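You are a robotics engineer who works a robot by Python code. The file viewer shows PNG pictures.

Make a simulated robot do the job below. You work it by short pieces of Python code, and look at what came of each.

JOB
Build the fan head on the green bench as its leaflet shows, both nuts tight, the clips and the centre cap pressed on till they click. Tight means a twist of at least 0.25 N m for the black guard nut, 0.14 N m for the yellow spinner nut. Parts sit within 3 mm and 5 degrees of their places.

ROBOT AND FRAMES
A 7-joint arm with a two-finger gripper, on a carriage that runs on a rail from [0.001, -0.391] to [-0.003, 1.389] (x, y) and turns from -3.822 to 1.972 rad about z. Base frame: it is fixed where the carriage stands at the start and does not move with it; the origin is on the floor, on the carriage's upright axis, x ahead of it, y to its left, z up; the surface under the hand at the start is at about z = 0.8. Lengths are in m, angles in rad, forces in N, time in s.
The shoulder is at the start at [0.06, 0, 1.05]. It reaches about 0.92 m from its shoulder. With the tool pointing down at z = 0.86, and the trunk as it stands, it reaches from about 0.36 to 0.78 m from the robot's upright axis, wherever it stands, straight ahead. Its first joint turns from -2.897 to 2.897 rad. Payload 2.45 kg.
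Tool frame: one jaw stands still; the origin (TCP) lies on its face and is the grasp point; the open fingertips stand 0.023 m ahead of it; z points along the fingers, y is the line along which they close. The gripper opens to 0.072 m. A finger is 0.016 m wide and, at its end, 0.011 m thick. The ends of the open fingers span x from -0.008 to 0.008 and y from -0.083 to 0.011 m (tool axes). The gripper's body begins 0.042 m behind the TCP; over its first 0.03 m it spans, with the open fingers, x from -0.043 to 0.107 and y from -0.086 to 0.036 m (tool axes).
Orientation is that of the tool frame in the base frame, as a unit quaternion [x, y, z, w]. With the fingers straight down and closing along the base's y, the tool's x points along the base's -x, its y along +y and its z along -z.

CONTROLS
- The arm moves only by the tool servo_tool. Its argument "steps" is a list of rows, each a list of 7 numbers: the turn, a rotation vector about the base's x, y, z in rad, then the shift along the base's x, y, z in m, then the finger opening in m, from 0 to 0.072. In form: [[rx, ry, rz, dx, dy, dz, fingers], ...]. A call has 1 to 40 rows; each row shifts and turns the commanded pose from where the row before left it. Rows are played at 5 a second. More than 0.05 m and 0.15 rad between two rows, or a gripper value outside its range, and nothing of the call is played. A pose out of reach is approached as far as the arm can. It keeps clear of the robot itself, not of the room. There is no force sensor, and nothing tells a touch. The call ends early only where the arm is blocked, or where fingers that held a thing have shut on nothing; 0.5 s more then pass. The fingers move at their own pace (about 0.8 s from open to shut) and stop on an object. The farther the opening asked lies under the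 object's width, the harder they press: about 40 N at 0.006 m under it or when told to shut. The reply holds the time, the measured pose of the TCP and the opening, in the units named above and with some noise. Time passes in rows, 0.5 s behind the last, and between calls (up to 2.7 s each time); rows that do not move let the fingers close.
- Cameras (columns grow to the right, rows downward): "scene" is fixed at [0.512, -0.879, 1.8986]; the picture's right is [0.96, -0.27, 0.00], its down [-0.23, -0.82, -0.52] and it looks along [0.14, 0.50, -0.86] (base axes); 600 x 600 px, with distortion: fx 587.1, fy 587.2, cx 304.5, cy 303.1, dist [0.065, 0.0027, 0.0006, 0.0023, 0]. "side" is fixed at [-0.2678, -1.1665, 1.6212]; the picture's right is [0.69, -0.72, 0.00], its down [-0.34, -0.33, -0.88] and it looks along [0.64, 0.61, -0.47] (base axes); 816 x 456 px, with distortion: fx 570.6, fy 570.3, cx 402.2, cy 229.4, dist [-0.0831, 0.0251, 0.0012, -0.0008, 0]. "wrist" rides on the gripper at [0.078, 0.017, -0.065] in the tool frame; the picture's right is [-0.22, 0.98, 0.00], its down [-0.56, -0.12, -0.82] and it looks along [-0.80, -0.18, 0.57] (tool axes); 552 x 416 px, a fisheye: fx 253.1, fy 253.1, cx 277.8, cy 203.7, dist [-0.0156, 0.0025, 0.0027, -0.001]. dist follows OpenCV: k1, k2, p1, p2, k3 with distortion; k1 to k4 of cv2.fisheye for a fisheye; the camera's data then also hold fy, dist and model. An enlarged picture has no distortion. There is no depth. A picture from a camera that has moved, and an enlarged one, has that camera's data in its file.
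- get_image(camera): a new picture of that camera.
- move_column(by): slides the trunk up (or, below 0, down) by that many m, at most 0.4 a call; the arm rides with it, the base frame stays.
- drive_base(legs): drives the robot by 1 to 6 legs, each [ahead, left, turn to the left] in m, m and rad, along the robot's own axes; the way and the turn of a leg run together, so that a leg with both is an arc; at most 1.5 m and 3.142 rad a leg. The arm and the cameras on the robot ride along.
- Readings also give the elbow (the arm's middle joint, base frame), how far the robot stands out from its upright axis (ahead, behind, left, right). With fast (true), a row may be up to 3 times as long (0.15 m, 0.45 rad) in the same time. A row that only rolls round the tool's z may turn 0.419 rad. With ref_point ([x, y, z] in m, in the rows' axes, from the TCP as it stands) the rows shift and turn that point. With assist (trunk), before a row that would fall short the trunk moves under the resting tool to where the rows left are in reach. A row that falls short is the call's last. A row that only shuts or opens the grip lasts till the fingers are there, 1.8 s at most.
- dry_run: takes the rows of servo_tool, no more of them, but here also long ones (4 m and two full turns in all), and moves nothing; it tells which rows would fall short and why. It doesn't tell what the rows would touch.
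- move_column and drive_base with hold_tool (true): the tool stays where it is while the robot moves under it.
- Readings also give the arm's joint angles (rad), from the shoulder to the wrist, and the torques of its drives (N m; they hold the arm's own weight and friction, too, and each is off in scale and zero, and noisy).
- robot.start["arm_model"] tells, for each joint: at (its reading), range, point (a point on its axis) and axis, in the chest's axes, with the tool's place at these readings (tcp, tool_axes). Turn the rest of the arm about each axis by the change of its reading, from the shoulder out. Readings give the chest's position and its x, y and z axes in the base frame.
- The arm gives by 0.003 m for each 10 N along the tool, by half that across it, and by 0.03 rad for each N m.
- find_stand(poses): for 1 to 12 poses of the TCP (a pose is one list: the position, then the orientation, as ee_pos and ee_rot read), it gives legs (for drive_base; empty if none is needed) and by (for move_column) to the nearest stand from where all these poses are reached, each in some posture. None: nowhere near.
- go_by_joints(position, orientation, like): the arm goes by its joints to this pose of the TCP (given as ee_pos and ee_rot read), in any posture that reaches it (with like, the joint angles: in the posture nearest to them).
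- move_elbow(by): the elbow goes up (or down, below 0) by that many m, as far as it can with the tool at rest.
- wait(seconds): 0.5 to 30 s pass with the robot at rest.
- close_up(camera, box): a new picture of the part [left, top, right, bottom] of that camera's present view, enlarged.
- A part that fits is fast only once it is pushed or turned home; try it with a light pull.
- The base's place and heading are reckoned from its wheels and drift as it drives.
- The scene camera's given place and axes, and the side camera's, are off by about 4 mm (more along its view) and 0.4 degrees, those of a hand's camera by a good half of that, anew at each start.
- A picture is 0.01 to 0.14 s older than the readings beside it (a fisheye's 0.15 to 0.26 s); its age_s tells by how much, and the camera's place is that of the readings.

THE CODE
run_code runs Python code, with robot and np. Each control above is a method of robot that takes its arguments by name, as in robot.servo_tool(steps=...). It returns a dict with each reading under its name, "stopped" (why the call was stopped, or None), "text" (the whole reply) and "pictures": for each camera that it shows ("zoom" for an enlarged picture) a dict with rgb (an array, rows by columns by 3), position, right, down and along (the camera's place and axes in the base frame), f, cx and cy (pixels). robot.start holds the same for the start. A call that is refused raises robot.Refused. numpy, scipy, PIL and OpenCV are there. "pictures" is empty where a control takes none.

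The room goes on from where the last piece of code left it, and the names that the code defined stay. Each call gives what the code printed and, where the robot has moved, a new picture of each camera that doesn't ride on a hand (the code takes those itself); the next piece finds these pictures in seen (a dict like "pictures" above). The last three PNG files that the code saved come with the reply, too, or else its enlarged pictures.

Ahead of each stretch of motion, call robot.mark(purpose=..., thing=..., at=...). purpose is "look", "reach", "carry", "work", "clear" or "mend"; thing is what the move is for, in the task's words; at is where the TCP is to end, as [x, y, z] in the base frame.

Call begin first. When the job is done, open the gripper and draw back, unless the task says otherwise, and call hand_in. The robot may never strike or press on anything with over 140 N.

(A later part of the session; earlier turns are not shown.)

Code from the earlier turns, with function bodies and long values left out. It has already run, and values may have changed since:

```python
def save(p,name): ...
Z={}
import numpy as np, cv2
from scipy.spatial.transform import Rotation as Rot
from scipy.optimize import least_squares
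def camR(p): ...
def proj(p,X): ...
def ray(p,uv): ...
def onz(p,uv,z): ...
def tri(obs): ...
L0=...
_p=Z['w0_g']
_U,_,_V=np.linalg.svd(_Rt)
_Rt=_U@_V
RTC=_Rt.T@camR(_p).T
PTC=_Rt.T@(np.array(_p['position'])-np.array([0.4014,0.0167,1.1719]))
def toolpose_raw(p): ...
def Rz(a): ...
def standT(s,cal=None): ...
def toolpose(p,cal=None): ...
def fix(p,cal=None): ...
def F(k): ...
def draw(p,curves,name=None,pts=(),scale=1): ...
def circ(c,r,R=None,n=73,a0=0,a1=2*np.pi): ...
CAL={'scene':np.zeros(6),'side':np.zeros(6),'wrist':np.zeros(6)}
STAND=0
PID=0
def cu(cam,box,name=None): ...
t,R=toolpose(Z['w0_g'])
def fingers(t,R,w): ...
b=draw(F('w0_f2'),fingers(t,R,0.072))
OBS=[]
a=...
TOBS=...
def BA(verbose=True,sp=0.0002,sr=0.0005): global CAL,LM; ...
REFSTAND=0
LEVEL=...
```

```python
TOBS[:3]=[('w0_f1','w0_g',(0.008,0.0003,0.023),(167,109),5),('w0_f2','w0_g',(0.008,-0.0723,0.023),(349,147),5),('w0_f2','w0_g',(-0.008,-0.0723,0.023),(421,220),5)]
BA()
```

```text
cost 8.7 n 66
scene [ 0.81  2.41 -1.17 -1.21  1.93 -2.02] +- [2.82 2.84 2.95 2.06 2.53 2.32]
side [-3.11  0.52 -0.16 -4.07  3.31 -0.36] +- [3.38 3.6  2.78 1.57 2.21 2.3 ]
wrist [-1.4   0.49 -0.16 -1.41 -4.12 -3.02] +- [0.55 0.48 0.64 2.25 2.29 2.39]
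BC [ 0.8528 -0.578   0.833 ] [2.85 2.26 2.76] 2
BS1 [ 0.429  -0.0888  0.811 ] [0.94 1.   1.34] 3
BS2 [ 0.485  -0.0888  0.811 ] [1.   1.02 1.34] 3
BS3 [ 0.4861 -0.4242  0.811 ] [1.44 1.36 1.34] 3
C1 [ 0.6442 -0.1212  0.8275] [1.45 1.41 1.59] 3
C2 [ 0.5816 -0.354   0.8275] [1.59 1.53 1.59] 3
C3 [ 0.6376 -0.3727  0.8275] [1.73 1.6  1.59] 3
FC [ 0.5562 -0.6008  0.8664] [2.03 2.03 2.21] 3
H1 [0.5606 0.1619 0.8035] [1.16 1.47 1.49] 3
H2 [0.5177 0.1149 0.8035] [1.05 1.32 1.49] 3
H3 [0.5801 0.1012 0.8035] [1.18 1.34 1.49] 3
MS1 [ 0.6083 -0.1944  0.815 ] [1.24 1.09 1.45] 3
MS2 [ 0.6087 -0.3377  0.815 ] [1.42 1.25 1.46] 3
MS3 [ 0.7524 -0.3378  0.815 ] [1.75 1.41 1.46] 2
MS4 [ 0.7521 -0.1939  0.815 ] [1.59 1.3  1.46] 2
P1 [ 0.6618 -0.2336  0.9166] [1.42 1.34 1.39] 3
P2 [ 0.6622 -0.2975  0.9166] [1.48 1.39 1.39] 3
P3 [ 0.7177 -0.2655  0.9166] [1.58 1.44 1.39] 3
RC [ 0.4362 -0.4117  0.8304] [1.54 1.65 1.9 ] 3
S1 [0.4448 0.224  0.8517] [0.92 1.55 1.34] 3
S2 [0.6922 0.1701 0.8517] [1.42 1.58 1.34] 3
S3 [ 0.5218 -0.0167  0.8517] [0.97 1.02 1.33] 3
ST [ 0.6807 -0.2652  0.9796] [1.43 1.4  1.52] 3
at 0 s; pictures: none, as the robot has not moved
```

```python
def fullproj(cam,X,ref=None):
    # pixel in the plain picture of that camera
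    if cam=='wrist':
        p=fix(ref); c=(np.atleast_2d(X)-p['position'])@camR(p).T
        r=np.hypot(c[:,0],c[:,1]); th=np.arctan2(r,c[:,2]); k=[-0.0156,0.0025,0.0027,-0.001]
        td=th*(1+k[0]*th**2+k[1]*th**4+k[2]*th**6+k[3]*th**8)
        return np.stack([253.1*td*c[:,0]/r+277.8,253.1*td*c[:,1]/r+203.7],1)
    p=F({'scene':'sc_rear','side':'si_rear'}[cam]); c=(np.atleast_2d(X)-p['position'])@camR(p).T
    K,d={'scene':([[587.1,0,304.5],[0,587.2,303.1],[0,0,1]],[0.065,0.0027,0.0006,0.0023,0]),'side':([[570.6,0,402.2],[0,570.3,229.4],[0,0,1]],[-0.0831,0.0251,0.0012,-0.0008,0])}[cam]
    return cv2.projectPoints(c,np.zeros(3),np.zeros(3),np.array(K,float),np.array(d,float))[0][:,0]
def wref():
    p=dict(robot.get_image(camera='wrist')['pictures']['wrist']); p['cam']='wrist';p['stand']=STAND;p['pid']=PID; return p
def look(cam,X,r,key=None,name=None):
    ref=wref() if cam=='wrist' else None
    o=(fix(ref) if ref else F({'scene':'sc_rear','side':'si_rear'}[cam]))['position']
    d=np.array(X)-o; d/=np.linalg.norm(d); u=np.cross(d,[0.3,0.2,1]);u/=np.linalg.norm(u);v=np.cross(d,u)
    uv=fullproj(cam,circ(X,r,np.stack([u,v,d],1),n=17),ref)
    W,H={'scene':(600,600),'side':(816,456),'wrist':(552,416)}[cam]
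    b=[max(0,uv[:,0].min()),max(0,uv[:,1].min()),min(W,uv[:,0].max()),min(H,uv[:,1].max())]
    p=cu(cam,b,name)
    if key: Z[key]=p
    return p
cR=(LM['H1']+LM['H2']+LM['H3'])/3; cS=(LM['S1']+LM['S2']+LM['S3'])/3; print(cR,cS,[np.linalg.norm(LM[s]-cS) for s in['S1','S2','S3']],[np.degrees(np.arctan2(*(LM[s]-cS)[1::-1])) for s in['S1','S2','S3','H1','H2','H3']])
p=look('side',LM['S3'],0.03,'si_S3','a.png');print(p['f'])
p=look('side',LM['S1']+[0.02,-0.01,-0.01],0.04,'si_S1','b.png');print(p['f'])
p=look('wrist',LM['S1']+[0.01,-0.01,0],0.04,'w0_S1','c.png');print(p['f'])
```

```text
[0.5528 0.126  0.8035] [0.5529 0.1258 0.8517] [np.float64(0.14606298722989255), np.float64(0.1461366548538881), np.float64(0.1458323376362725)] [np.float64(137.75727446079853), np.float64(17.636178490038265), np.float64(-102.32835443910353), np.float64(77.96936792381119), np.float64(-162.79267143679076), np.float64(-42.14877393293254)]
8503.1
8503.1
1159.0
at 0 s; pictures: a.png, b.png, c.png
```

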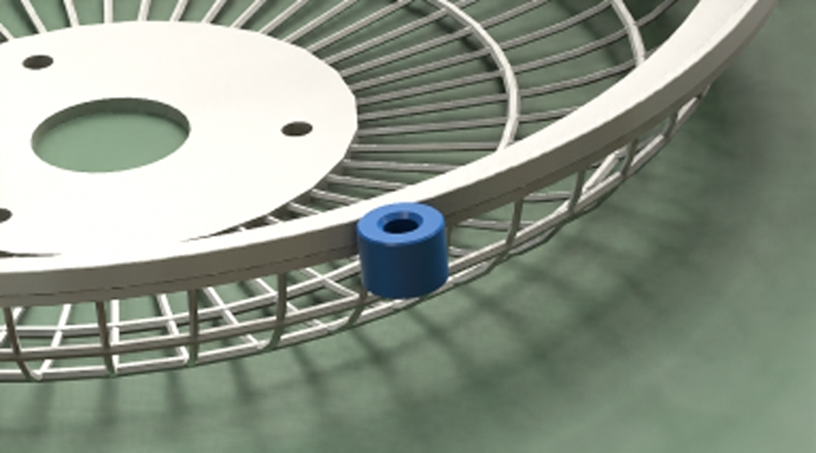

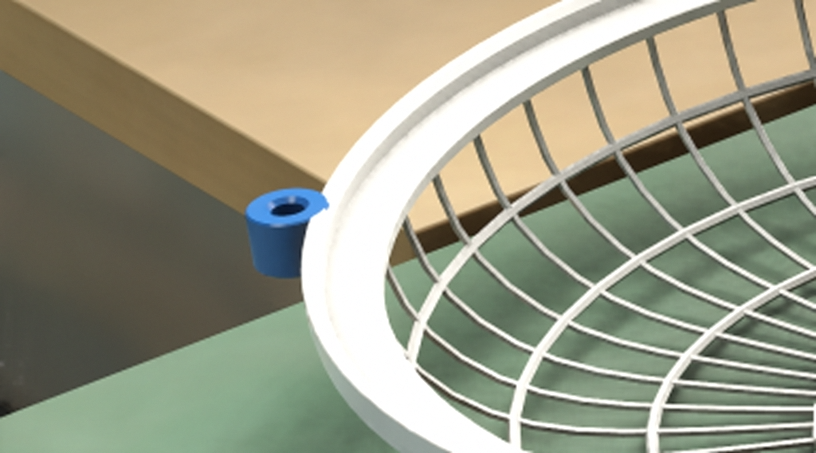

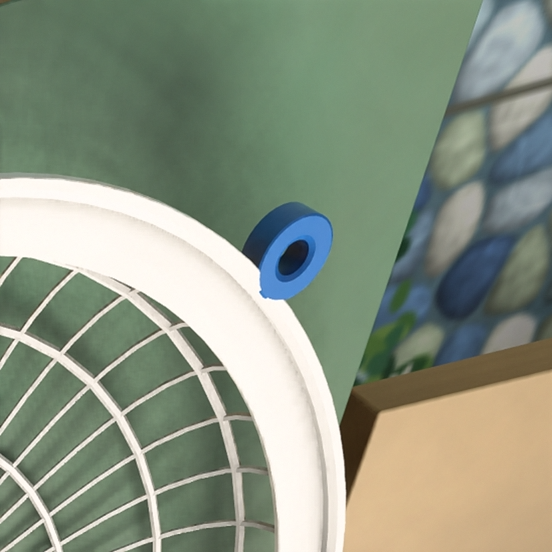

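```python
def rz(c,obs,z0=0.83):
    f=lambda x:[np.linalg.norm(onz(F(k),uv,x[1])[:2]-c[:2])-x[0] for k,uv in obs]
    s=least_squares(f,[0.1,z0]); return s.x,(s.fun*1000).round(1)
cR=np.array([0.5528,0.1259,0.8])
for n,o in {'inner':[('si_S1',(385,290)),('w0_S1',(0,255)),('sc_rear',(64,290)),('sc_rear',(517,260)),('sc_rear',(280,449))],
 'outer':[('si_S1',(302,275)),('w0_S1',(343,500)),('si_S3',(100,266)),('sc_rear',(300,89))],
 'outerbot':[('si_S3',(100,302)),('si_S3',(690,102))],
 'lipin':[('si_S1',(460,80)),('w0_S1',(332,480))],
 'r3':[('si_S1',(513,212)),('w0_S1',(236,470))],'r2':[('si_S1',(516,420)),('w0_S1',(156,497)),('sc_rear',(300,183))],'r1':[('si_S1',(655,415)),('sc_rear',(300,222)),('sc_rear',(300,432))],
 'hub':[('sc_rear',(300,262)),('sc_rear',(215,330)),('sc_rear',(387,325)),('si_S3',(357,125))],
 'hole':[('si_S3',(32,140)),('si_S3',(190,128)),('si_S3',(110,98)),('si_S3',(110,172))]}.items(): print(n,*rz(cR,o))
p=look('side',LM['FC'],0.04,'si_FC','a.png')
p=look('side',LM['FC']+[-0.075,0.085,-0.035],0.04,'si_Fr','b.png')
p=look('wrist',LM['FC']+[0,0.0,-0.0],0.05,'w0_FC','c.png')
```

```text
inner [0.1254 0.8473] [ 0.1  0.3 -0.9  0.9 -0.4]
outer [0.1397 0.8512] [ 0.7 -0.4 -0.1 -0.2]
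outerbot [0.1392 0.8435] [0. 0.]
lipin [0.138 0.848] [0. 0.]
r3 [0.1232 0.8247] [0. 0.]
r2 [0.1059 0.8097] [-0.5  0.5 -0. ]
r1 [0.0792 0.8052] [ 0.3 -0.2 -0.1]
hub [0.0489 0.8037] [ 0.  -0.2  0.3 -0.2]
hole [1.5321 1.621 ] [ 0. -0.  0. -0.]
at 0 s; pictures: a.png, b.png, c.png
```

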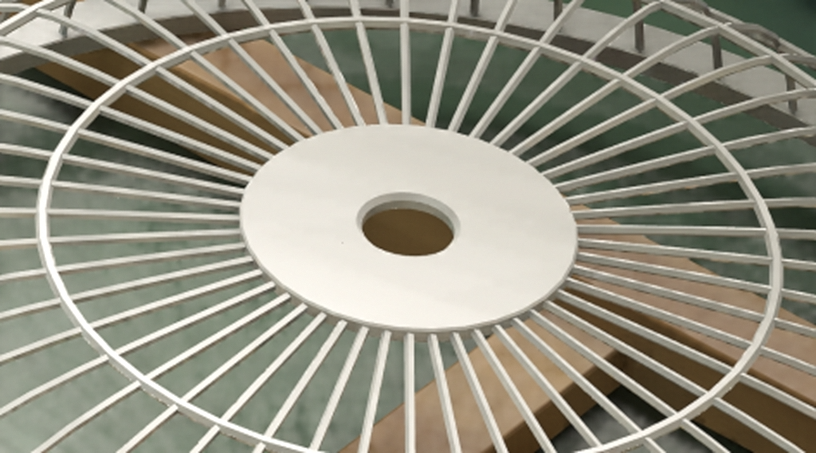

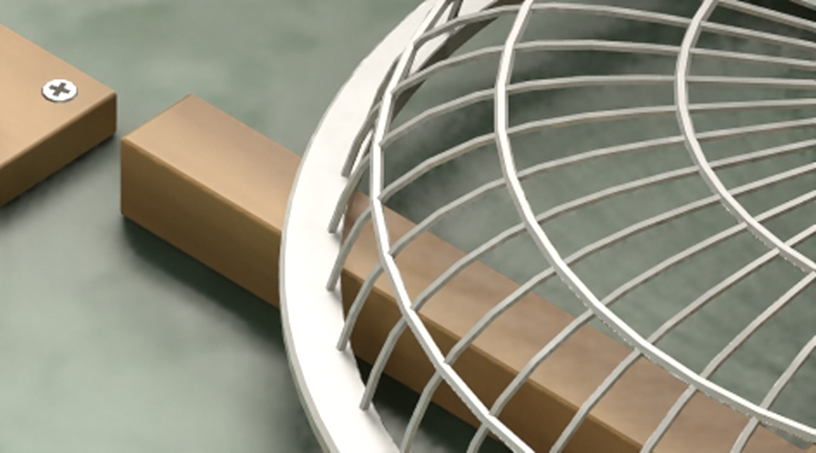

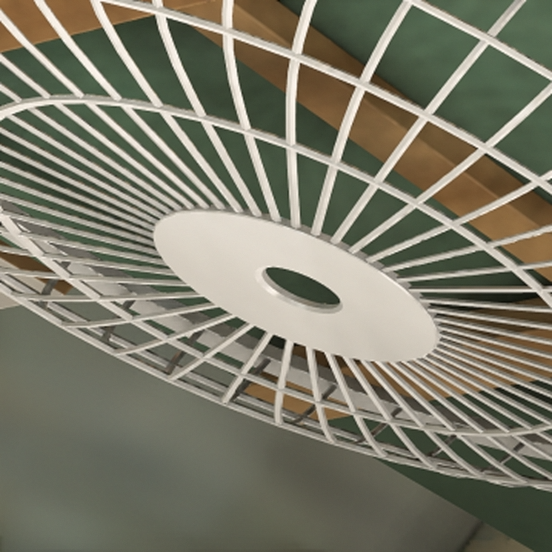

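```python
p=look('side',LM['BC']+[0,0,-0.012],0.04,'si_BC')
g=lambda im,ga=0.5:(255*(im/255.)**ga).astype(np.uint8)
save(g(p['rgb']),'a.png')
p=look('scene',LM['BC']+[0,0,-0.012],0.04,'sc_BC'); p2=look('wrist',LM['ST']+[0,0,-0.03],0.04,'w0_ST')
save(np.hstack([g(p['rgb'])[24:576],p2['rgb']]),'b.png')
p=look('side',LM['ST']+[0,0,-0.03],0.04,'si_ST','c.png')
```

```text
at 0 s; pictures: a.png, b.png, c.png
```

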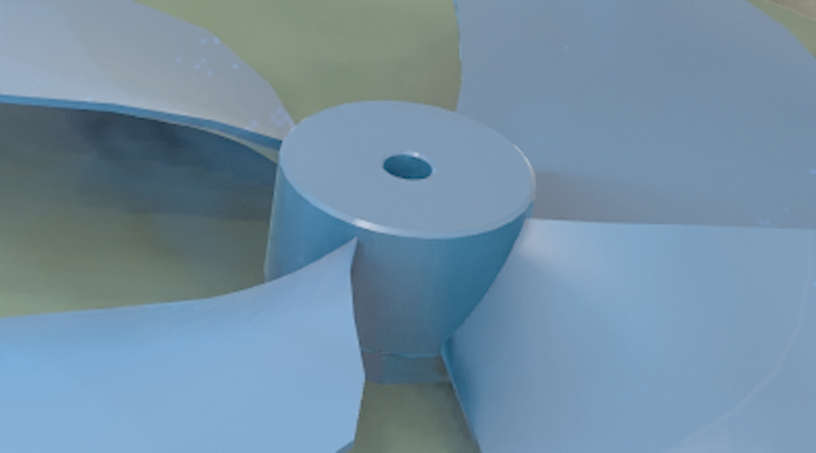

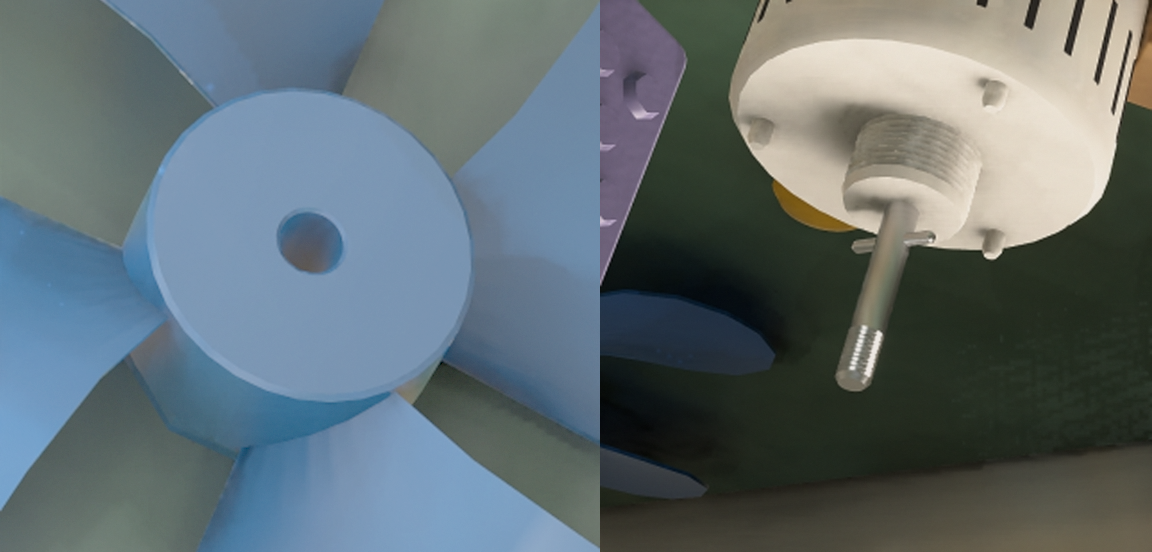

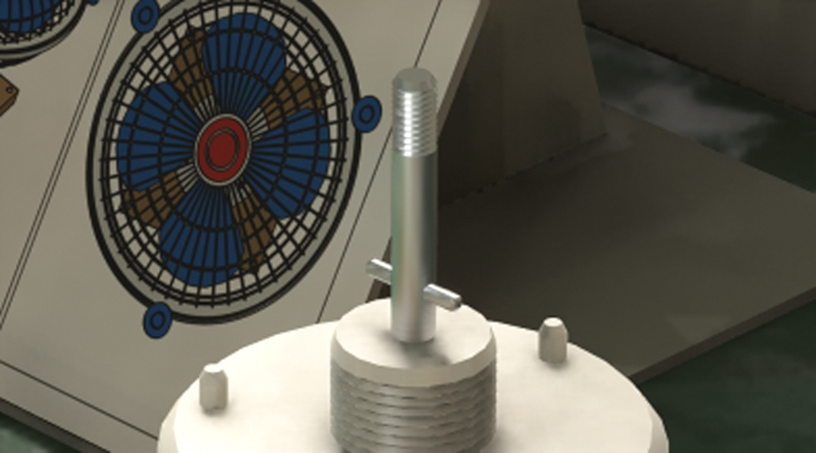

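```python
T=lambda *o: tri([(F(k),uv) for k,uv in o])
pa=T(('si_ST',(456,303)),('w0_ST',(253,246))); pb=T(('si_ST',(370,266)),('w0_ST',(333,238)))
print('pin',pa,pb,np.degrees(np.arctan2(*(pb[0]-pa[0])[1::-1])))
cM=(LM['P1']+LM['P2']+LM['P3'])/3; print('cM',cM)
print('boss',rz(cM,[('si_ST',(414,367)),('w0_ST',(305,177)),('si_ST',(336,335))],0.93))
print('motor top',rz(cM,[('si_ST',(174,430)),('w0_ST',(280,39)),('sc_motor',(305,279))],0.91))
print('thread start',T(('si_ST',(415,149)),('w0_ST',(268,332))))
# leaflet corners
pl=cu('side',[305,105,445,235]);Z['si_L']=pl;Z['sc_L']=cu('scene',[270,25,420,265])
LC=[T(('si_L',a),('sc_L',b)) for a,b in [((295,28),(299,13)),((614,129),(456,345)),((188,316),(146,260))]]
print(LC, onz(F('sc_L'),(254,583),0.8))
# table edges
print('edge',onz(F('sc_rear'),[(0,225),(64,598)],0.8),onz(F('sc_front'),[(0,278),(60,598),(520,593),(599,569)],0.8),onz(F('sc_blade'),[(422,0),(598,368)],0.8))
cF=LM['FC']
for n,o in {'outer':[('si_Fr',(281,270)),('sc_front',(290,53)),('sc_front',(534,300)),('sc_front',(50,300))],
 'inner':[('si_Fr',(342,290)),('sc_front',(280,69))],
 'r3':[('si_Fr',(376,170)),('sc_front',(292,502))],'r2':[('si_Fr',(500,120)),('sc_front',(292,452)),('sc_front',(290,95))],'r1':[('si_Fr',(682,80)),('sc_front',(290,146)),('sc_front',(290,388))],
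 'hub':[('si_FC',(240,215)),('si_FC',(577,240)),('sc_front',(290,207)),('sc_front',(290,317))]}.items(): print(n,*rz(cF,o))
print('battens',onz(F('sc_front'),[(98,73),(129,66),(324,14),(354,7),(475,531),(511,521)],0.818), T(('sc_front',(98,73)),('si_Fr',(122,141))))
print('spinner',T(('sc_blade',(84,52)),('si_blade',(100,135))))
print('nut',T(('sc_nut',(273,207)),('si_nut',(392,204)),('w0_board',(455,386))))
# rectify leaflet
O=LC[0][0];U=LC[1][0]-O;V=LC[2][0]-O;print(np.linalg.norm(U),np.linalg.norm(V),U@V)
def rect(p,O,U,V,nu,nv):
    a,b=np.meshgrid(np.linspace(0,1,nu),np.linspace(0,1,nv)); uv=proj(p,O+a[...,None]*U+b[...,None]*V).astype(np.float32)
    return cv2.remap(p['rgb'],uv[...,0],uv[...,1],cv2.INTER_CUBIC)
def panel(u,v,h=0.045,n=500,cam='side'):
    c=O+u*U+v*V; p=fix(look(cam,c,h*1.1)); eu=U/np.linalg.norm(U);ev=V/np.linalg.norm(V)
    return g(rect(p,c-h*eu-h*ev,2*h*eu,2*h*ev,n,n),0.6)
save(np.hstack([panel(0.885,0.78),panel(0.115,0.33)]),'a.png')
save(np.hstack([panel(0.69,0.38),panel(0.5,0.38)]),'b.png')
save(np.hstack([panel(0.885,0.4),panel(0.69,0.77)]),'c.png')
```

```text
pin (array([ 0.68  , -0.2763,  0.9394]), array([0.0002, 0.0002])) (array([ 0.6806, -0.2549,  0.9393]), array([0.0003, 0.0003])) 88.279274817372
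cM [ 0.6806 -0.2656  0.9166]
boss (array([0.0141, 0.9297]), array([-0.6,  0.8, -0.2]))
motor top (array([0.041 , 0.9105]), array([ 1.9,  1.9, -3.8]))
thread start (array([ 0.6808, -0.2654,  0.9658]), array([0.0001, 0.0001]))
[(array([0.9286, 0.2702, 1.0639]), array([0.0011, 0.0011])), (array([ 0.9183, -0.1488,  1.0665]), array([0.001, 0.001])), (array([0.7795, 0.2764, 0.8059]), array([0.001, 0.001]))] [ 0.7701 -0.1407  0.8   ]
edge [[ 0.3975  0.2543  0.8   ]
 [ 0.3949 -0.0248  0.8   ]] [[ 0.3964 -0.5474  0.8   ]
 [ 0.3968 -0.722   0.8   ]
 [ 0.632  -0.7855  0.8   ]
 [ 0.6762 -0.7858  0.8   ]] [[ 0.9963 -0.4089  0.8   ]
 [ 0.9965 -0.6289  0.8   ]]
outer [0.1357 0.8233] [-0.2  0.   0.6 -0.4]
inner [0.1248 0.8261] [0. 0.]
r3 [0.1187 0.8426] [0. 0.]
r2 [0.0968 0.8583] [ 0.1 -0.  -0. ]
r1 [0.0652 0.8623] [-0.5  0.2  0.3]
hub [0.0297 0.8659] [ 0. -0.  0. -0.]
battens [[ 0.4766 -0.4485  0.818 ]
 [ 0.4954 -0.4492  0.818 ]
 [ 0.6168 -0.4488  0.818 ]
 [ 0.6356 -0.4493  0.818 ]
 [ 0.6166 -0.7521  0.818 ]
 [ 0.6365 -0.7525  0.818 ]] (array([ 0.4768, -0.4489,  0.8181]), array([0.0004, 0.0004]))
spinner (array([ 0.7986, -0.3969,  0.8198]), array([0.0003, 0.0003]))
nut (array([ 0.5012, -0.1535,  0.8219]), array([0.0006, 0.001 , 0.0016]))
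0.41912552163798356 0.2980535396772595 -0.0017340443169438688
at 0 s; pictures: a.png, b.png, c.png
```

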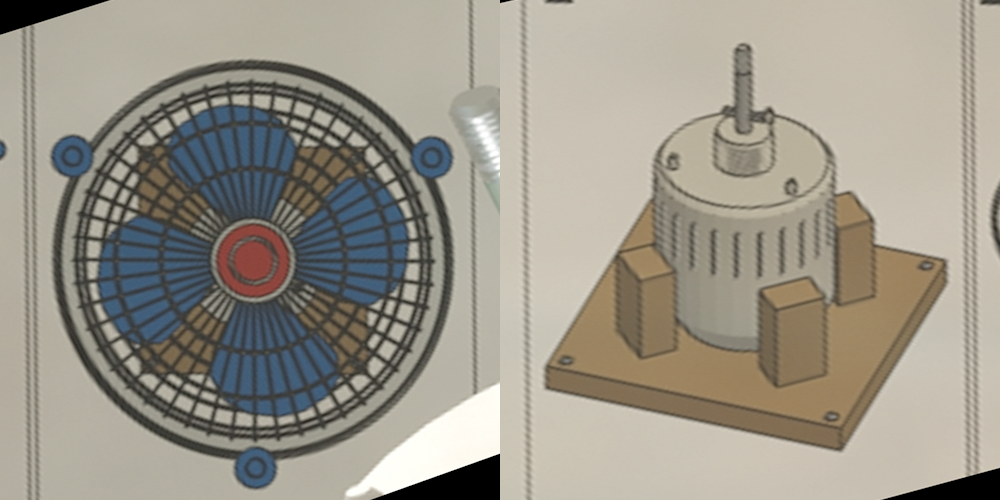

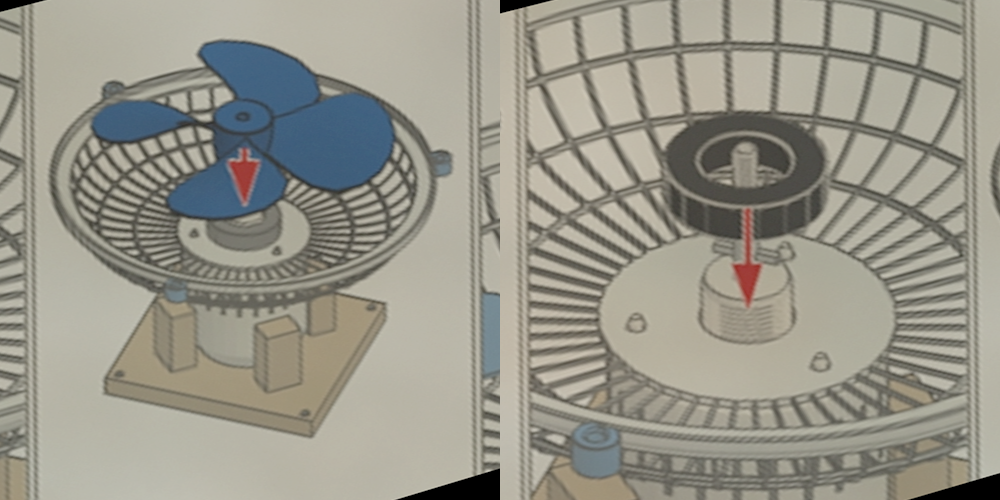

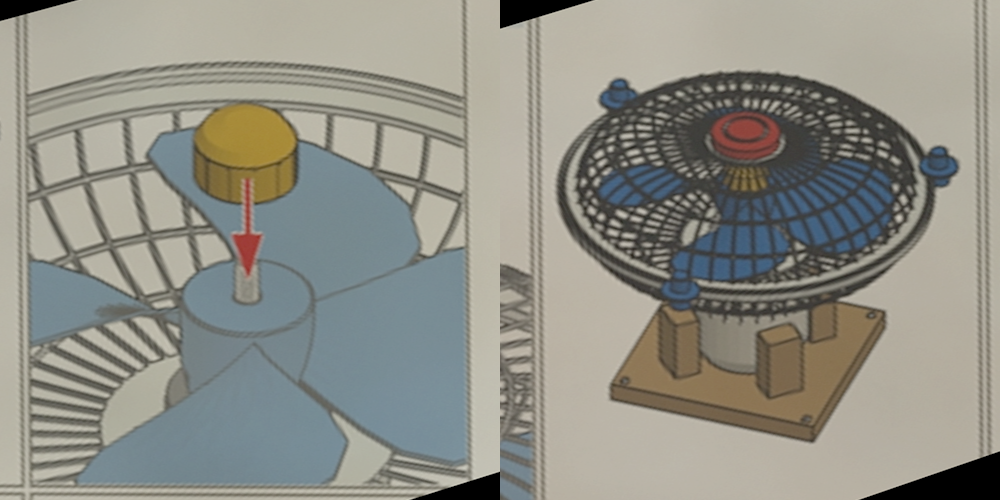

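```python
open('/workdir/lib4.py','w').write('''
AM=robot.start['arm_model']; Q0=np.array(AM['at']); QR=np.array(AM['range']); AP=np.array(AM['point']); AX=np.array(AM['axis']); AX/=np.linalg.norm(AX,axis=1)[:,None]
def fk(q,full=False):
    R=np.eye(3);t=np.zeros(3);P=[];A=[]
    for i in range(7):
        P.append(R@AP[i]+t);A.append(R@AX[i])
        Ri=Rot.from_rotvec(AX[i]*(q[i]-Q0[i])).as_matrix(); t=t+R@(AP[i]-Ri@AP[i]); R=R@Ri
    p=R@np.array(AM['tcp'])+t; Rt=R@np.array(AM['tool_axes']).T
    return (p,Rt,np.array(P),np.array(A)) if full else (p,Rt)
def jac(q):
    p,R,P,A=fk(q,True); return np.vstack([np.cross(A,p-P).T,A.T])
def Rdown(psi,tilt=(0,0,0)):
    a=np.radians(psi); y=np.array([np.cos(a),np.sin(a),0]); z=np.array([0,0,-1.])
    return Rot.from_rotvec(tilt).as_matrix()@np.stack([np.cross(y,z),y,z],1)
def ud(a): a=np.radians(a); return np.array([np.cos(a),np.sin(a),0])
def rv(R): return Rot.from_matrix(R).as_rotvec()
def RV(v): return Rot.from_rotvec(v).as_matrix()
def plan(wps,v=0.03,w=0.12,blend=0.0,start=None,ease=True,ref=np.zeros(3)):
    """wps: (pos,R,grip); straight between them (for the point ref in tool axes), corners rounded by blend rows"""
    cur=start or (CMD['p'],CMD['R'],CMD['g']); P=[cur[0]+cur[1]@ref];Q=[Rot.from_matrix(cur[1]).as_quat()];G=[cur[2]]
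    for p,R,g in wps:
        R=cur[1] if R is None else R; g=cur[2] if g is None else g; p=np.array(p,float)
        a=cur[0]+cur[1]@ref;b=p+R@ref; d=rv(R@cur[1].T); n=max(2,int(np.ceil(20*max(np.linalg.norm(b-a)/v,np.linalg.norm(p-cur[0])/v,np.linalg.norm(d)/w))))
        for s in np.arange(1,n+1)/n:
            P.append(a+(b-a)*s); q=Rot.from_matrix(RV(d*s)@cur[1]).as_quat(); Q.append(q*np.sign(q@Q[-1])); G.append(cur[2]+(g-cur[2])*s)
        cur=(p,R,g)
    A=np.hstack([P,Q,np.array(G)[:,None]])
    if blend>0:
        k=min(int(blend*20),len(A)-1); E=np.vstack([2*A[0]-A[k:0:-1],A,2*A[-1]-A[-2:-k-2:-1]]); h=np.hanning(2*k+1);h/=h.sum()
        A=np.stack([np.convolve(E[:,j],h,'valid') for j in range(8)],1)
    L=(len(A)-1)/20
    if ease:
        n=max(2,int(np.ceil(L+2))); sp=np.minimum(1,np.minimum(np.arange(1,n+1),np.arange(n,0,-1))/3.)
    else: n=max(1,int(np.ceil(L))); sp=np.ones(n)
    s=np.cumsum(sp)/sp.sum()*(len(A)-1)
    B=np.stack([np.interp(s,np.arange(len(A)),A[:,j]) for j in range(8)],1)
    out=[]
    for b in B:
        R=Rot.from_quat(b[3:7]).as_matrix(); out.append((b[:3]-R@ref,R,float(np.clip(round(b[7],5),0,0.072))))
    return out
def torows(poses):
    p,R=CMD['p'],CMD['R'];rows=[]
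    for p1,R1,g in poses:
        rows.append([float(a) for a in list(rv(R1@R.T))+list(p1-p)+[g]]);p,R=p1,R1
    return rows
def state(r,quiet=False):
    global PID,LAST,WR
    PID+=1; LAST=r; WR=wref(); t,R=toolpose_raw(WR)
    LOG.append(dict(pid=PID,t=t,R=R,cp=CMD['p'].copy(),cR=CMD['R'].copy(),g=CMD['g'],q=np.array(r['joint angles']),tau=np.array(r['joint torques']),w=r['grip_width'],ee=np.array(r['ee_pos']),time=r['time']))
    if not quiet:
        print('t',r['time'],'stopped',r['stopped'],'tcp',t,'err mm',((t-CMD['p'])*1000).round(1),'mrad',(rv(R@CMD['R'].T)*1000).round(1),'w',r['grip_width'])
        print('   q',np.array(r['joint angles']),'tau',np.array(r['joint torques']))
    return t,R
def play(poses,quiet=False,**kw):
    for i in range(0,len(poses),40):
        ch=poses[i:i+40]; r=robot.servo_tool(steps=torows(ch),**kw)
        CMD.update(p=ch[-1][0].copy(),R=ch[-1][1].copy(),g=ch[-1][2])
        if r['stopped'] or 'short' in r['text']:
            print(r['text']); state(r); raise RuntimeError('stopped')
    return state(r,quiet)
def dry(poses):
    if len(poses)>40: poses=[poses[int(i)] for i in np.linspace(0,len(poses)-1,40)]
    r=robot.dry_run(steps=torows(poses)); print(r['text']); return r
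def mark(purpose,thing,at): robot.mark(purpose=purpose,thing=thing,at=[round(float(a),4) for a in at])
''')
exec(open('/workdir/lib4.py').read())
t,R=toolpose_raw(Z['w0_g']); CMD=dict(p=t,R=R,g=0.072); LOG=[]
aS=137.7
pg=np.array([0.5528,0.1259,0.861])+0.156*ud(aS)
ps=plan([(pg+[0,0,0.07],Rdown(aS),0.04)]); print(len(ps)); dry(ps)
def fs(*poses):
    r=robot.find_stand(poses=[[float(a) for a in list(p)+list(Rot.from_matrix(R).as_quat())] for p,R in poses]); print(r['text'])
fs(([0.785,-0.397,0.826],Rdown(180)))
fs(([0.7986,-0.383,0.826],Rdown(90)))
fs(([0.835,-0.575,0.845],Rdown(168)))
for tl in (20,25,30,35): fs(([0.85,-0.56,0.84],Rdown(78,-np.radians(tl)*ud(78))))
```

```text
13
every row is in reach
legs: None
by: None
legs: None
by: None
legs: None
by: None
legs: None
by: None
legs: None
by: None
legs: None
by: None
legs: None
by: None
at 0 s; pictures: scene, side
```

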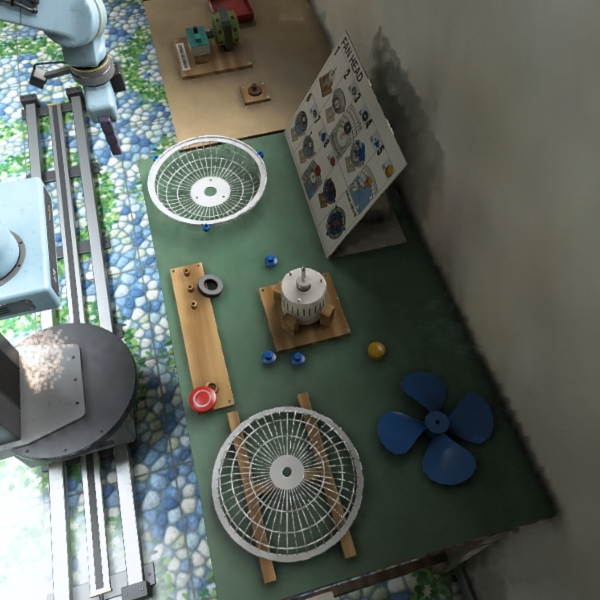

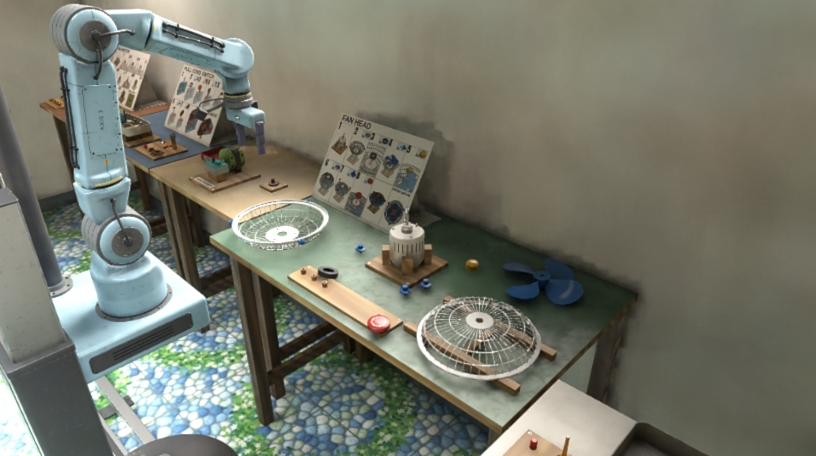

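```python
def dr1(p,R):
    print(np.array(p)); dry([(np.array(p,float),R,0.05)])
dr1([0.775,0,0.826],Rdown(180))
dr1([0.783,0,0.826],Rdown(180))
dr1([0.790,0,0.826],Rdown(180))
for tl in (25,30,35,45):
    R=Rdown(90,[0,-np.radians(tl),0]); print(tl); dr1(np.array([0.873,0,0.822])-0.014*R[:,2],R)
for tl in (40,50): fs(([0.85,-0.56,0.84],Rdown(78,-np.radians(tl)*ud(78))))
for x in (0.76,0.77,0.78): fs(([x,-0.397,0.826],Rdown(180)))
```

```text
[0.775 0.    0.826]
every row is in reach
[0.783 0.    0.826]
every row is in reach
[0.79  0.    0.826]
every row is in reach
25
[0.8671 0.     0.8347]
every row is in reach
30
[0.866  0.     0.8341]
every row is in reach
35
[0.865  0.     0.8335]
every row is in reach
45
[0.8631 0.     0.8319]
every row is in reach
legs: [[0.0008, -0.3882, 0.0]]
by: 0.0
legs: [[0.0008, -0.3882, 0.0]]
by: -0.1
legs: None
by: None
legs: None
by: None
legs: None
by: None
at 0 s; pictures: scene, side
```

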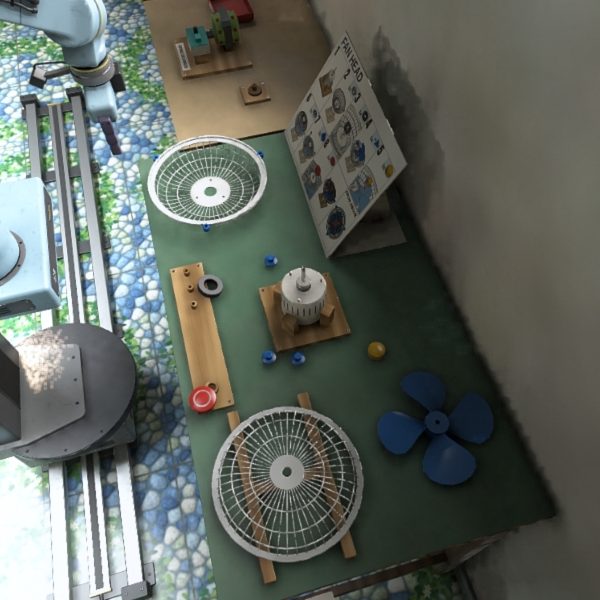

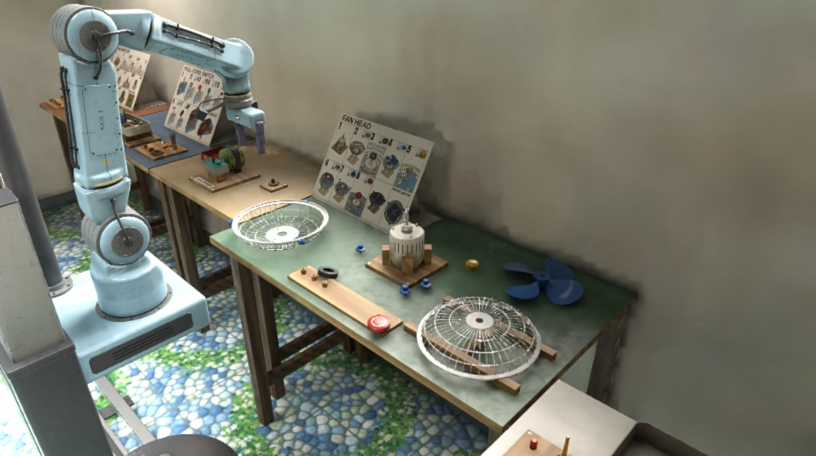

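```python
mark('reach','rear guard',pg)
play(plan([(pg+[0,0,0.06],Rdown(aS),0.04)],v=0.035))
print(LAST['text'])
p=look('wrist',LM['S1'],0.035,'w1_S1','a.png')
p=look('wrist',cR,0.06,'w1_hub','b.png')
save(WR,'c.png')
print(proj(F('w1_S1'),LM['S1']),proj(F('w1_hub'),[LM['H1'],LM['H2'],LM['H3']]))
```

```text
t 3.0 stopped None tcp [0.4362 0.2303 0.9185] err mm [-1.3 -0.6 -2.5] mrad [-1.8  1.7 -4.8] w 0.0405
   q [-0.365  0.59   0.237  2.07  -0.424  0.593 -0.178] tau [  0.01 -18.3    0.34  -6.93  -0.12   0.01   0.04]
time: 3.0
ee_pos: [0.436, 0.2287, 0.9203]
ee_rot: [-0.402, 0.916, 0.0, -0.001]
grip_width: 0.0405
joint angles: [-0.365, 0.59, 0.237, 2.07, -0.424, 0.593, -0.178]
joint torques: [0.01, -18.3, 0.34, -6.93, -0.12, 0.01, 0.04]
elbow: [0.2969, 0.0978, 1.3645]
joints allow a turn about the tool's z of: [5.76, -3.316]
trunk travel left (down, up): [-0.533, 0.057]
robot x, y, heading: [0.0008, -0.0031, -0.006]
stands out: [0.509, 0.228, 1.599, 0.601]
chest position: [0.0008, 0.0, 1.0487]
chest axes: [[1.0, 0.0, 0.0001], [0.0, 1.0, 0.0001], [-0.0001, -0.0001, 1.0]]
[288.302 312.228] [[465.4325 411.1043]
 [319.686  240.7175]
 [273.2355 368.4266]]
at 3 s; pictures: scene, side, a.png, b.png, c.png
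```

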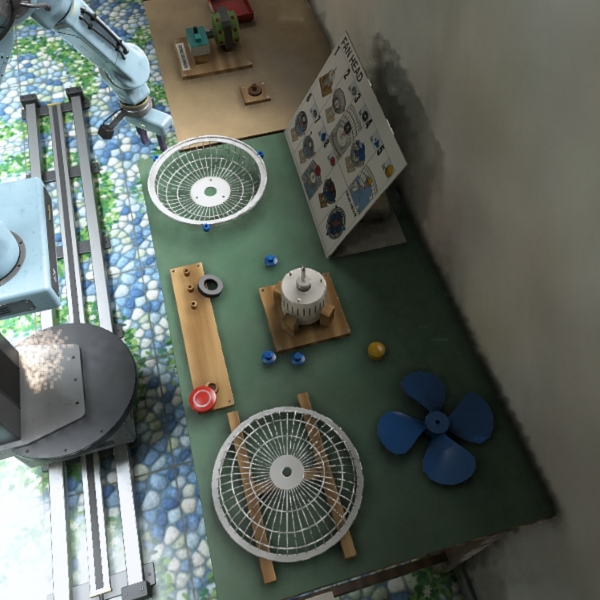

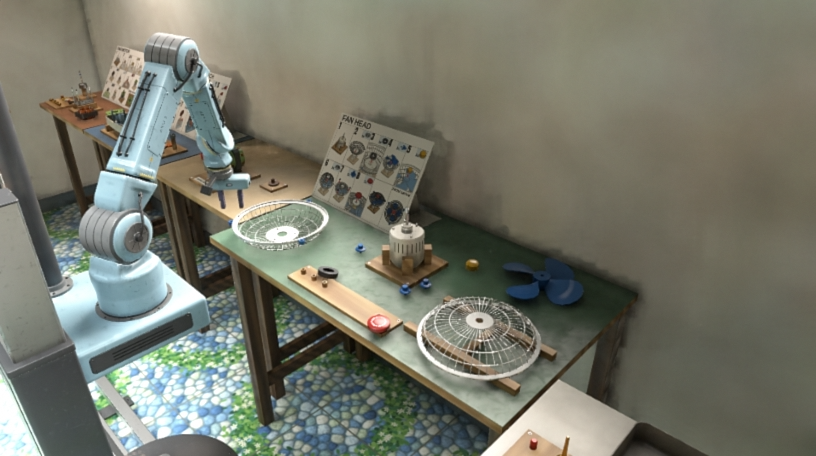

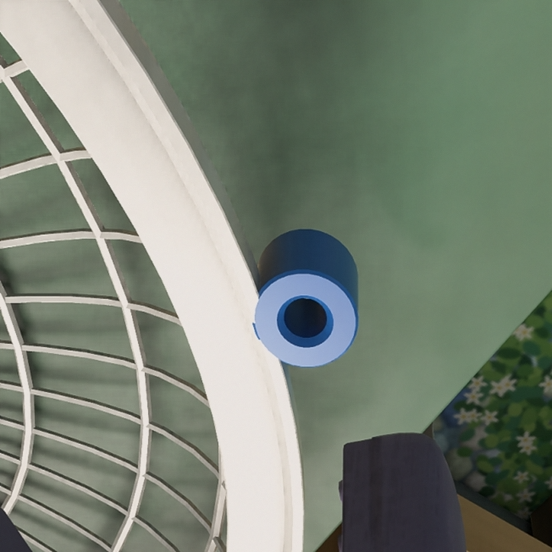

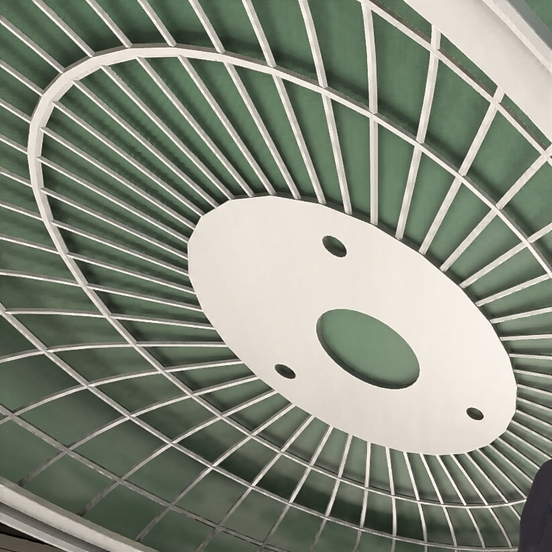

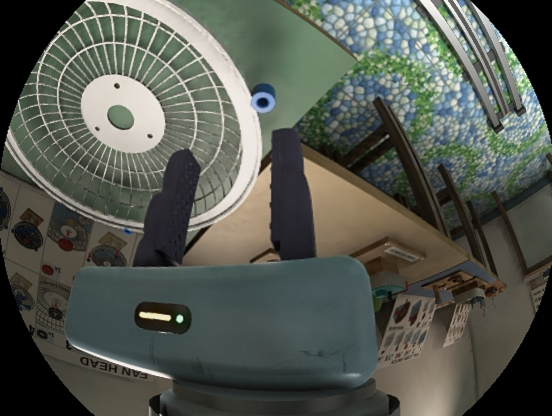

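```python
for i in range(3): print(toolpose_raw(wref())[0])
def fkb(r):
    p,R=fk(np.array(r['joint angles'])); C=np.array(r['chest axes']).T; return np.array(r['chest position'])+C@p,C@R
for r,w in ((robot.start,Z['w0_g']),(LAST,WR)):
    p,R=fkb(r); t,Rw=toolpose_raw(w); print(p,t,r['ee_pos'],rv(R@Rw.T)*1000, rv(Rot.from_quat(r['ee_rot']).as_matrix()@Rw.T)*1000)
def add(k,n,uv,s=1.0): OBS.append((k,n,np.array(uv,float),s))
add('w1_S1','S1',(305.5,318.5));add('w1_hub','H1',(475,414));add('w1_hub','H2',(335,246));add('w1_hub','H3',(285,371))
Z['w1']=WR
t,R=toolpose(WR)
p=look('side',t+R@[0,-0.02,0],0.04,'si_g1');draw(fix(p),fingers(t,R,0.0405),'a.png')
p=look('scene',t+R@[0,-0.02,0],0.04,'sc_g1');draw(fix(p),fingers(t,R,0.0405),'b.png')
a=look('wrist',LM['S2'],0.03,'w1_S2')
save(a,'c.png');print(proj(F('w1_S2'),LM['S2']))
BA(['S1','S2','S3','H1','ST'])
```

```text
[0.4362 0.2303 0.9185]
[0.4362 0.2303 0.9185]
[0.4362 0.2303 0.9185]
[0.402  0.0165 1.1707] [0.4014 0.0167 1.1719] [0.4003, 0.0162, 1.1711] [ 0.1034  0.4144 -1.8181] [ 0.1  0.  -0.1]
[0.4374 0.2294 0.9189] [0.4362 0.2303 0.9185] [0.436, 0.2287, 0.9203] [ 0.4388 -1.5749  0.7948] [ 0.9934  0.1704 -0.618 ]
[295.1538 262.8255]
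cost 11.5 n 70
scene [ 0.45 -0.62 -1.24  0.64  1.58 -2.4 ] +- [2.38 2.46 2.71 1.74 2.21 2.11]
side [-3.23 -2.78  0.76 -3.13  5.01  0.3 ] +- [3.21 3.1  2.33 1.39 1.88 2.14]
wrist [-0.93  0.37 -0.97 -5.1  -3.13 -4.11] +- [0.48 0.45 0.52 1.39 1.76 2.18]
H1 [0.5615 0.165  0.8012] [0.86 0.58 0.84] 4
S1 [0.4449 0.2272 0.8498] [0.63 0.51 0.91] 4
S2 [0.6933 0.1727 0.8497] [1.18 1.05 0.92] 3
S3 [ 0.5222 -0.015   0.8497] [0.87 0.71 0.91] 3
ST [ 0.6814 -0.2649  0.9781] [1.37 1.32 1.34] 3
at 3 s; pictures: a.png, b.png, c.png
```

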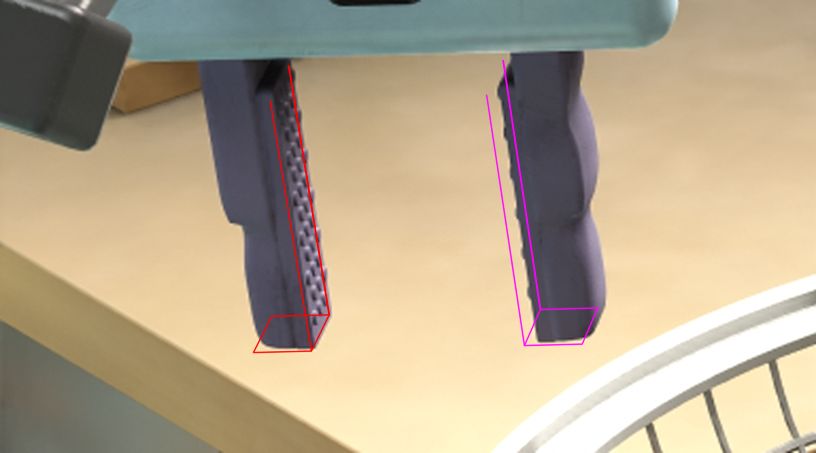

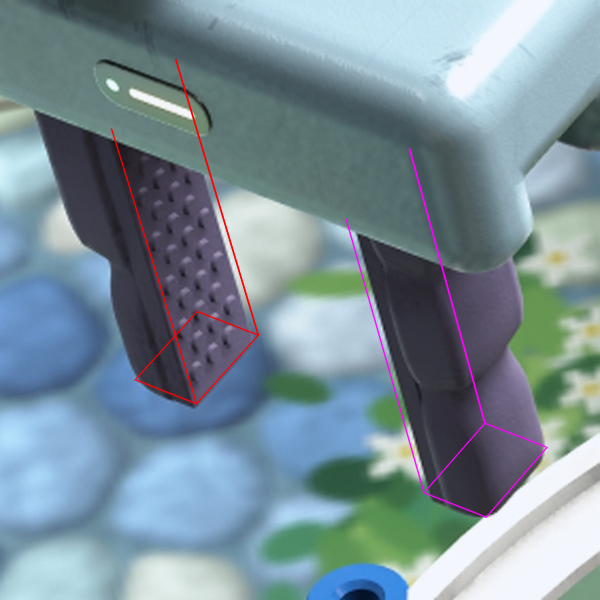

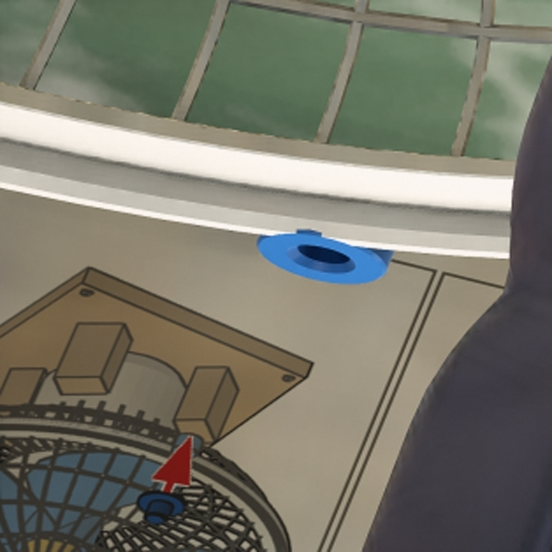

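```python
s=open('/workdir/lib3.py').read()
s=s.replace("    bn=list(blocks);","""    blocks['fing']=[.0002,.0005,.0003,.0003,.001,.001]
    for o in TOBS:
        if o[2][1]<-0.003: blocks['poseg%s'%Z[o[1]]['pid']]=[.0003,.002,.0003,1,1,1]
    bn=list(blocks);""")
s=s.replace("t,R=toolpose(Z[kw],cal); e=","t,R=toolpose(Z[kw],cal); pt=np.array(pt)+cal['fing'][:3]+[np.sign(pt[0])*cal['fing'][3],0,0]+(cal['poseg%s'%Z[kw]['pid']][:3] if pt[1]<-0.003 else 0); e=")
open('/workdir/lib3.py','w').write(s); exec(s)
add('w1_S2','S2',(324,258),1.5)
TOBS+=[('si_g1','w1',(0.008,0,0.023),(314,349),2),('si_g1','w1',(-0.008,0,0.023),(330,315),2),('si_g1','w1',(0.008,-0.0405,0.023),(537,342),2),
('sc_g1','w1',(0.008,0,0.023),(195,407),2),('sc_g1','w1',(-0.008,0,0.023),(257,338),2),('sc_g1','w1',(0.008,-0.0405,0.023),(434,502),2)]
BA(['S1','S2','S3','H1','ST','MS1'],sp=0.0006,sr=0.001)
for k in CAL:
    if k.startswith('pose'): print(k,CAL[k]*1000)
```

```text
cost 12.4 n 71
scene [ 0.15 -0.36 -0.77  0.17  1.85 -2.8 ] +- [2.64 2.58 2.75 1.76 2.19 2.12]
side [-3.83 -1.85  0.57 -3.35  4.46 -0.32] +- [3.16 3.14 2.53 1.39 1.83 2.05]
wrist [-0.42  0.44 -1.48 -3.39 -3.65 -2.67] +- [0.52 0.59 0.63 1.62 1.93 2.31]
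fing [ 0.01  0.1   0.02 -0.05  0.    0.  ] +- [0.2  0.47 0.3  0.16 1.   1.  ]
H1 [0.5613 0.164  0.802 ] [0.83 0.87 0.82] 4
MS1 [ 0.6085 -0.1941  0.8138] [1.13 1.09 1.02] 3
S1 [0.4449 0.2265 0.8502] [0.68 0.79 0.8 ] 4
S2 [0.6931 0.1719 0.8502] [0.97 1.02 0.8 ] 4
S3 [ 0.5221 -0.0156  0.8502] [0.82 0.91 0.8 ] 3
ST [ 0.6809 -0.2655  0.9789] [1.38 1.49 1.4 ] 3
pose0 [ 0.1212  0.2822 -0.1395  0.265  -0.2851  0.3609]
pose1 [-0.0682 -0.2504  0.1424 -0.134   0.0072 -0.1855]
poseg0 [-0.0328 -1.4865 -0.0533  0.      0.      0.    ]
poseg1 [ 0.0427 -2.0708  0.0071  0.      0.      0.    ]
at 3 s; pictures: none, as the robot has not moved
```

```python
pg=LM['S1']+0.0098*ud(aS); pg[2]=0.860
mark('reach','rear guard',pg)
ps=plan([(pg,None,0.038)],v=0.02)
ps+=[(pg,CMD['R'],0.038),(pg,CMD['R'],0.028),(pg,CMD['R'],0.018)]
play(ps)
p=look('wrist',LM['S1'],0.035,'w2_S1','a.png')
p=look('wrist',cR,0.06,'w2_hub','b.png')
p=look('side',LM['S1'],0.04,'si2','c.png')
```

```text
t 5.6 stopped None tcp [0.4378 0.2331 0.8588] err mm [ 0.2  0.  -1.2] mrad [-9.5 -8.3  5.5] w 0.0286
   q [-0.438  0.723  0.159  2.07  -0.44   0.431 -0.08 ] tau [ -0.15 -19.11   0.41  -4.9    0.08   0.13   0.05]
at 6 s; pictures: scene, side, a.png, b.png, c.png
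```

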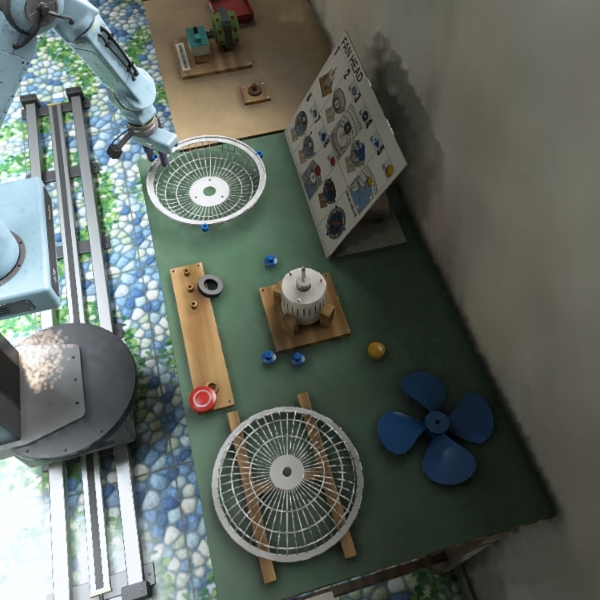

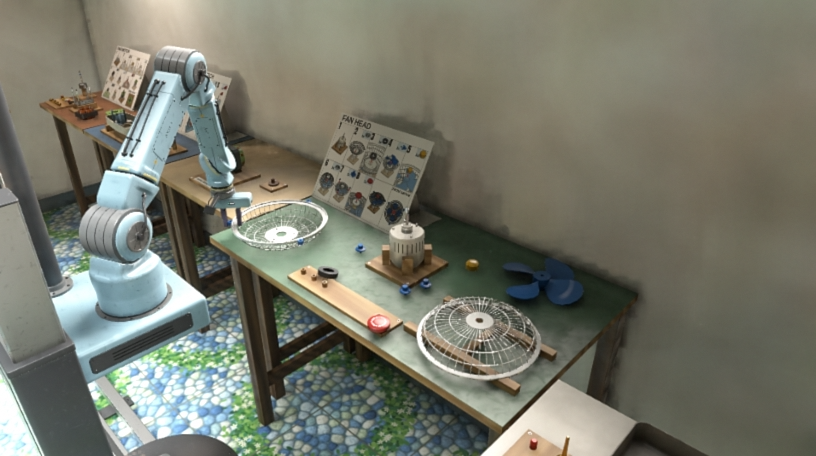

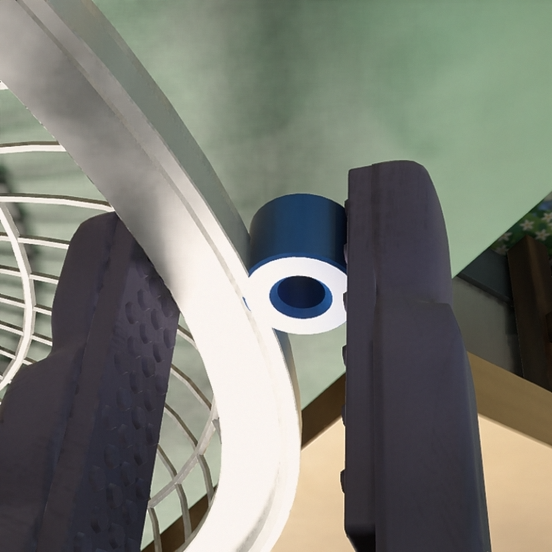

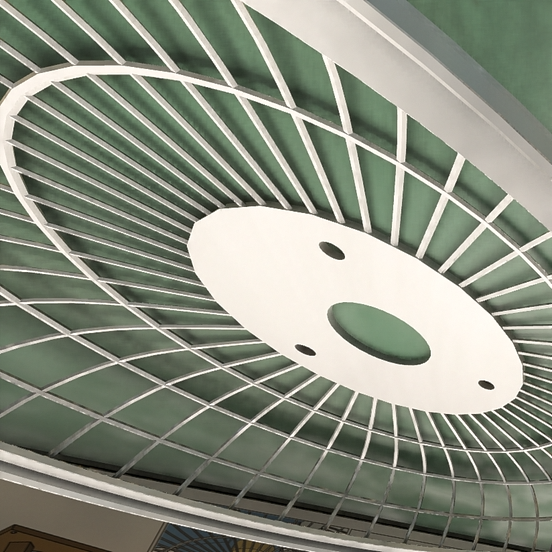

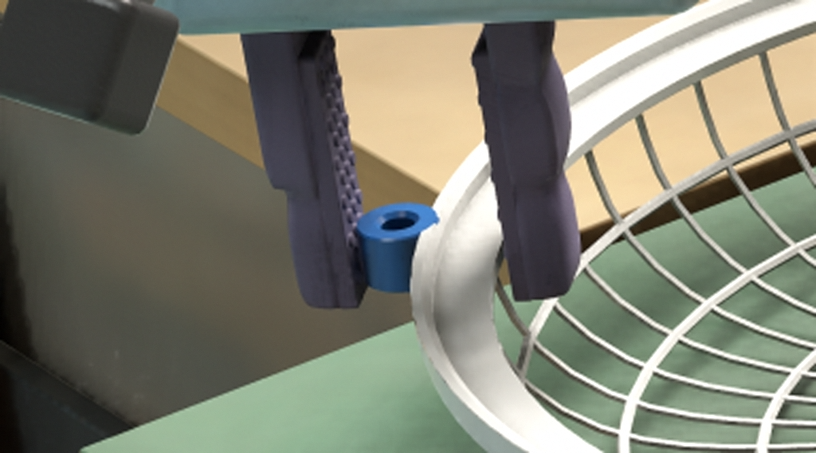

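```python
cM=(LM['P1']+LM['P2']+LM['P3'])/3
mark('carry','rear guard',[cM[0]-0.154,cM[1],0.97])
play(plan([(pg+[0,0,0.04],None,None)],v=0.015))
p=look('wrist',LM['S1']+[0,0,0.04],0.035,'w3_S1','a.png')
p=look('wrist',cR+[0,0,0.04],0.06,'w3_hub','b.png')
p=look('side',cR+[0,0,0.07],0.1,'si3','c.png')
```

```text
t 6.9 stopped None tcp [0.4375 0.2339 0.8983] err mm [-0.2  0.7 -1.7] mrad [2.1 5.4 0.6] w 0.0274
   q [-0.386  0.639  0.22   2.066 -0.422  0.541 -0.152] tau [  0.02 -18.74   0.45  -7.19  -0.23   0.07  -0.04]
at 7 s; pictures: scene, side, a.png, b.png, c.png
```

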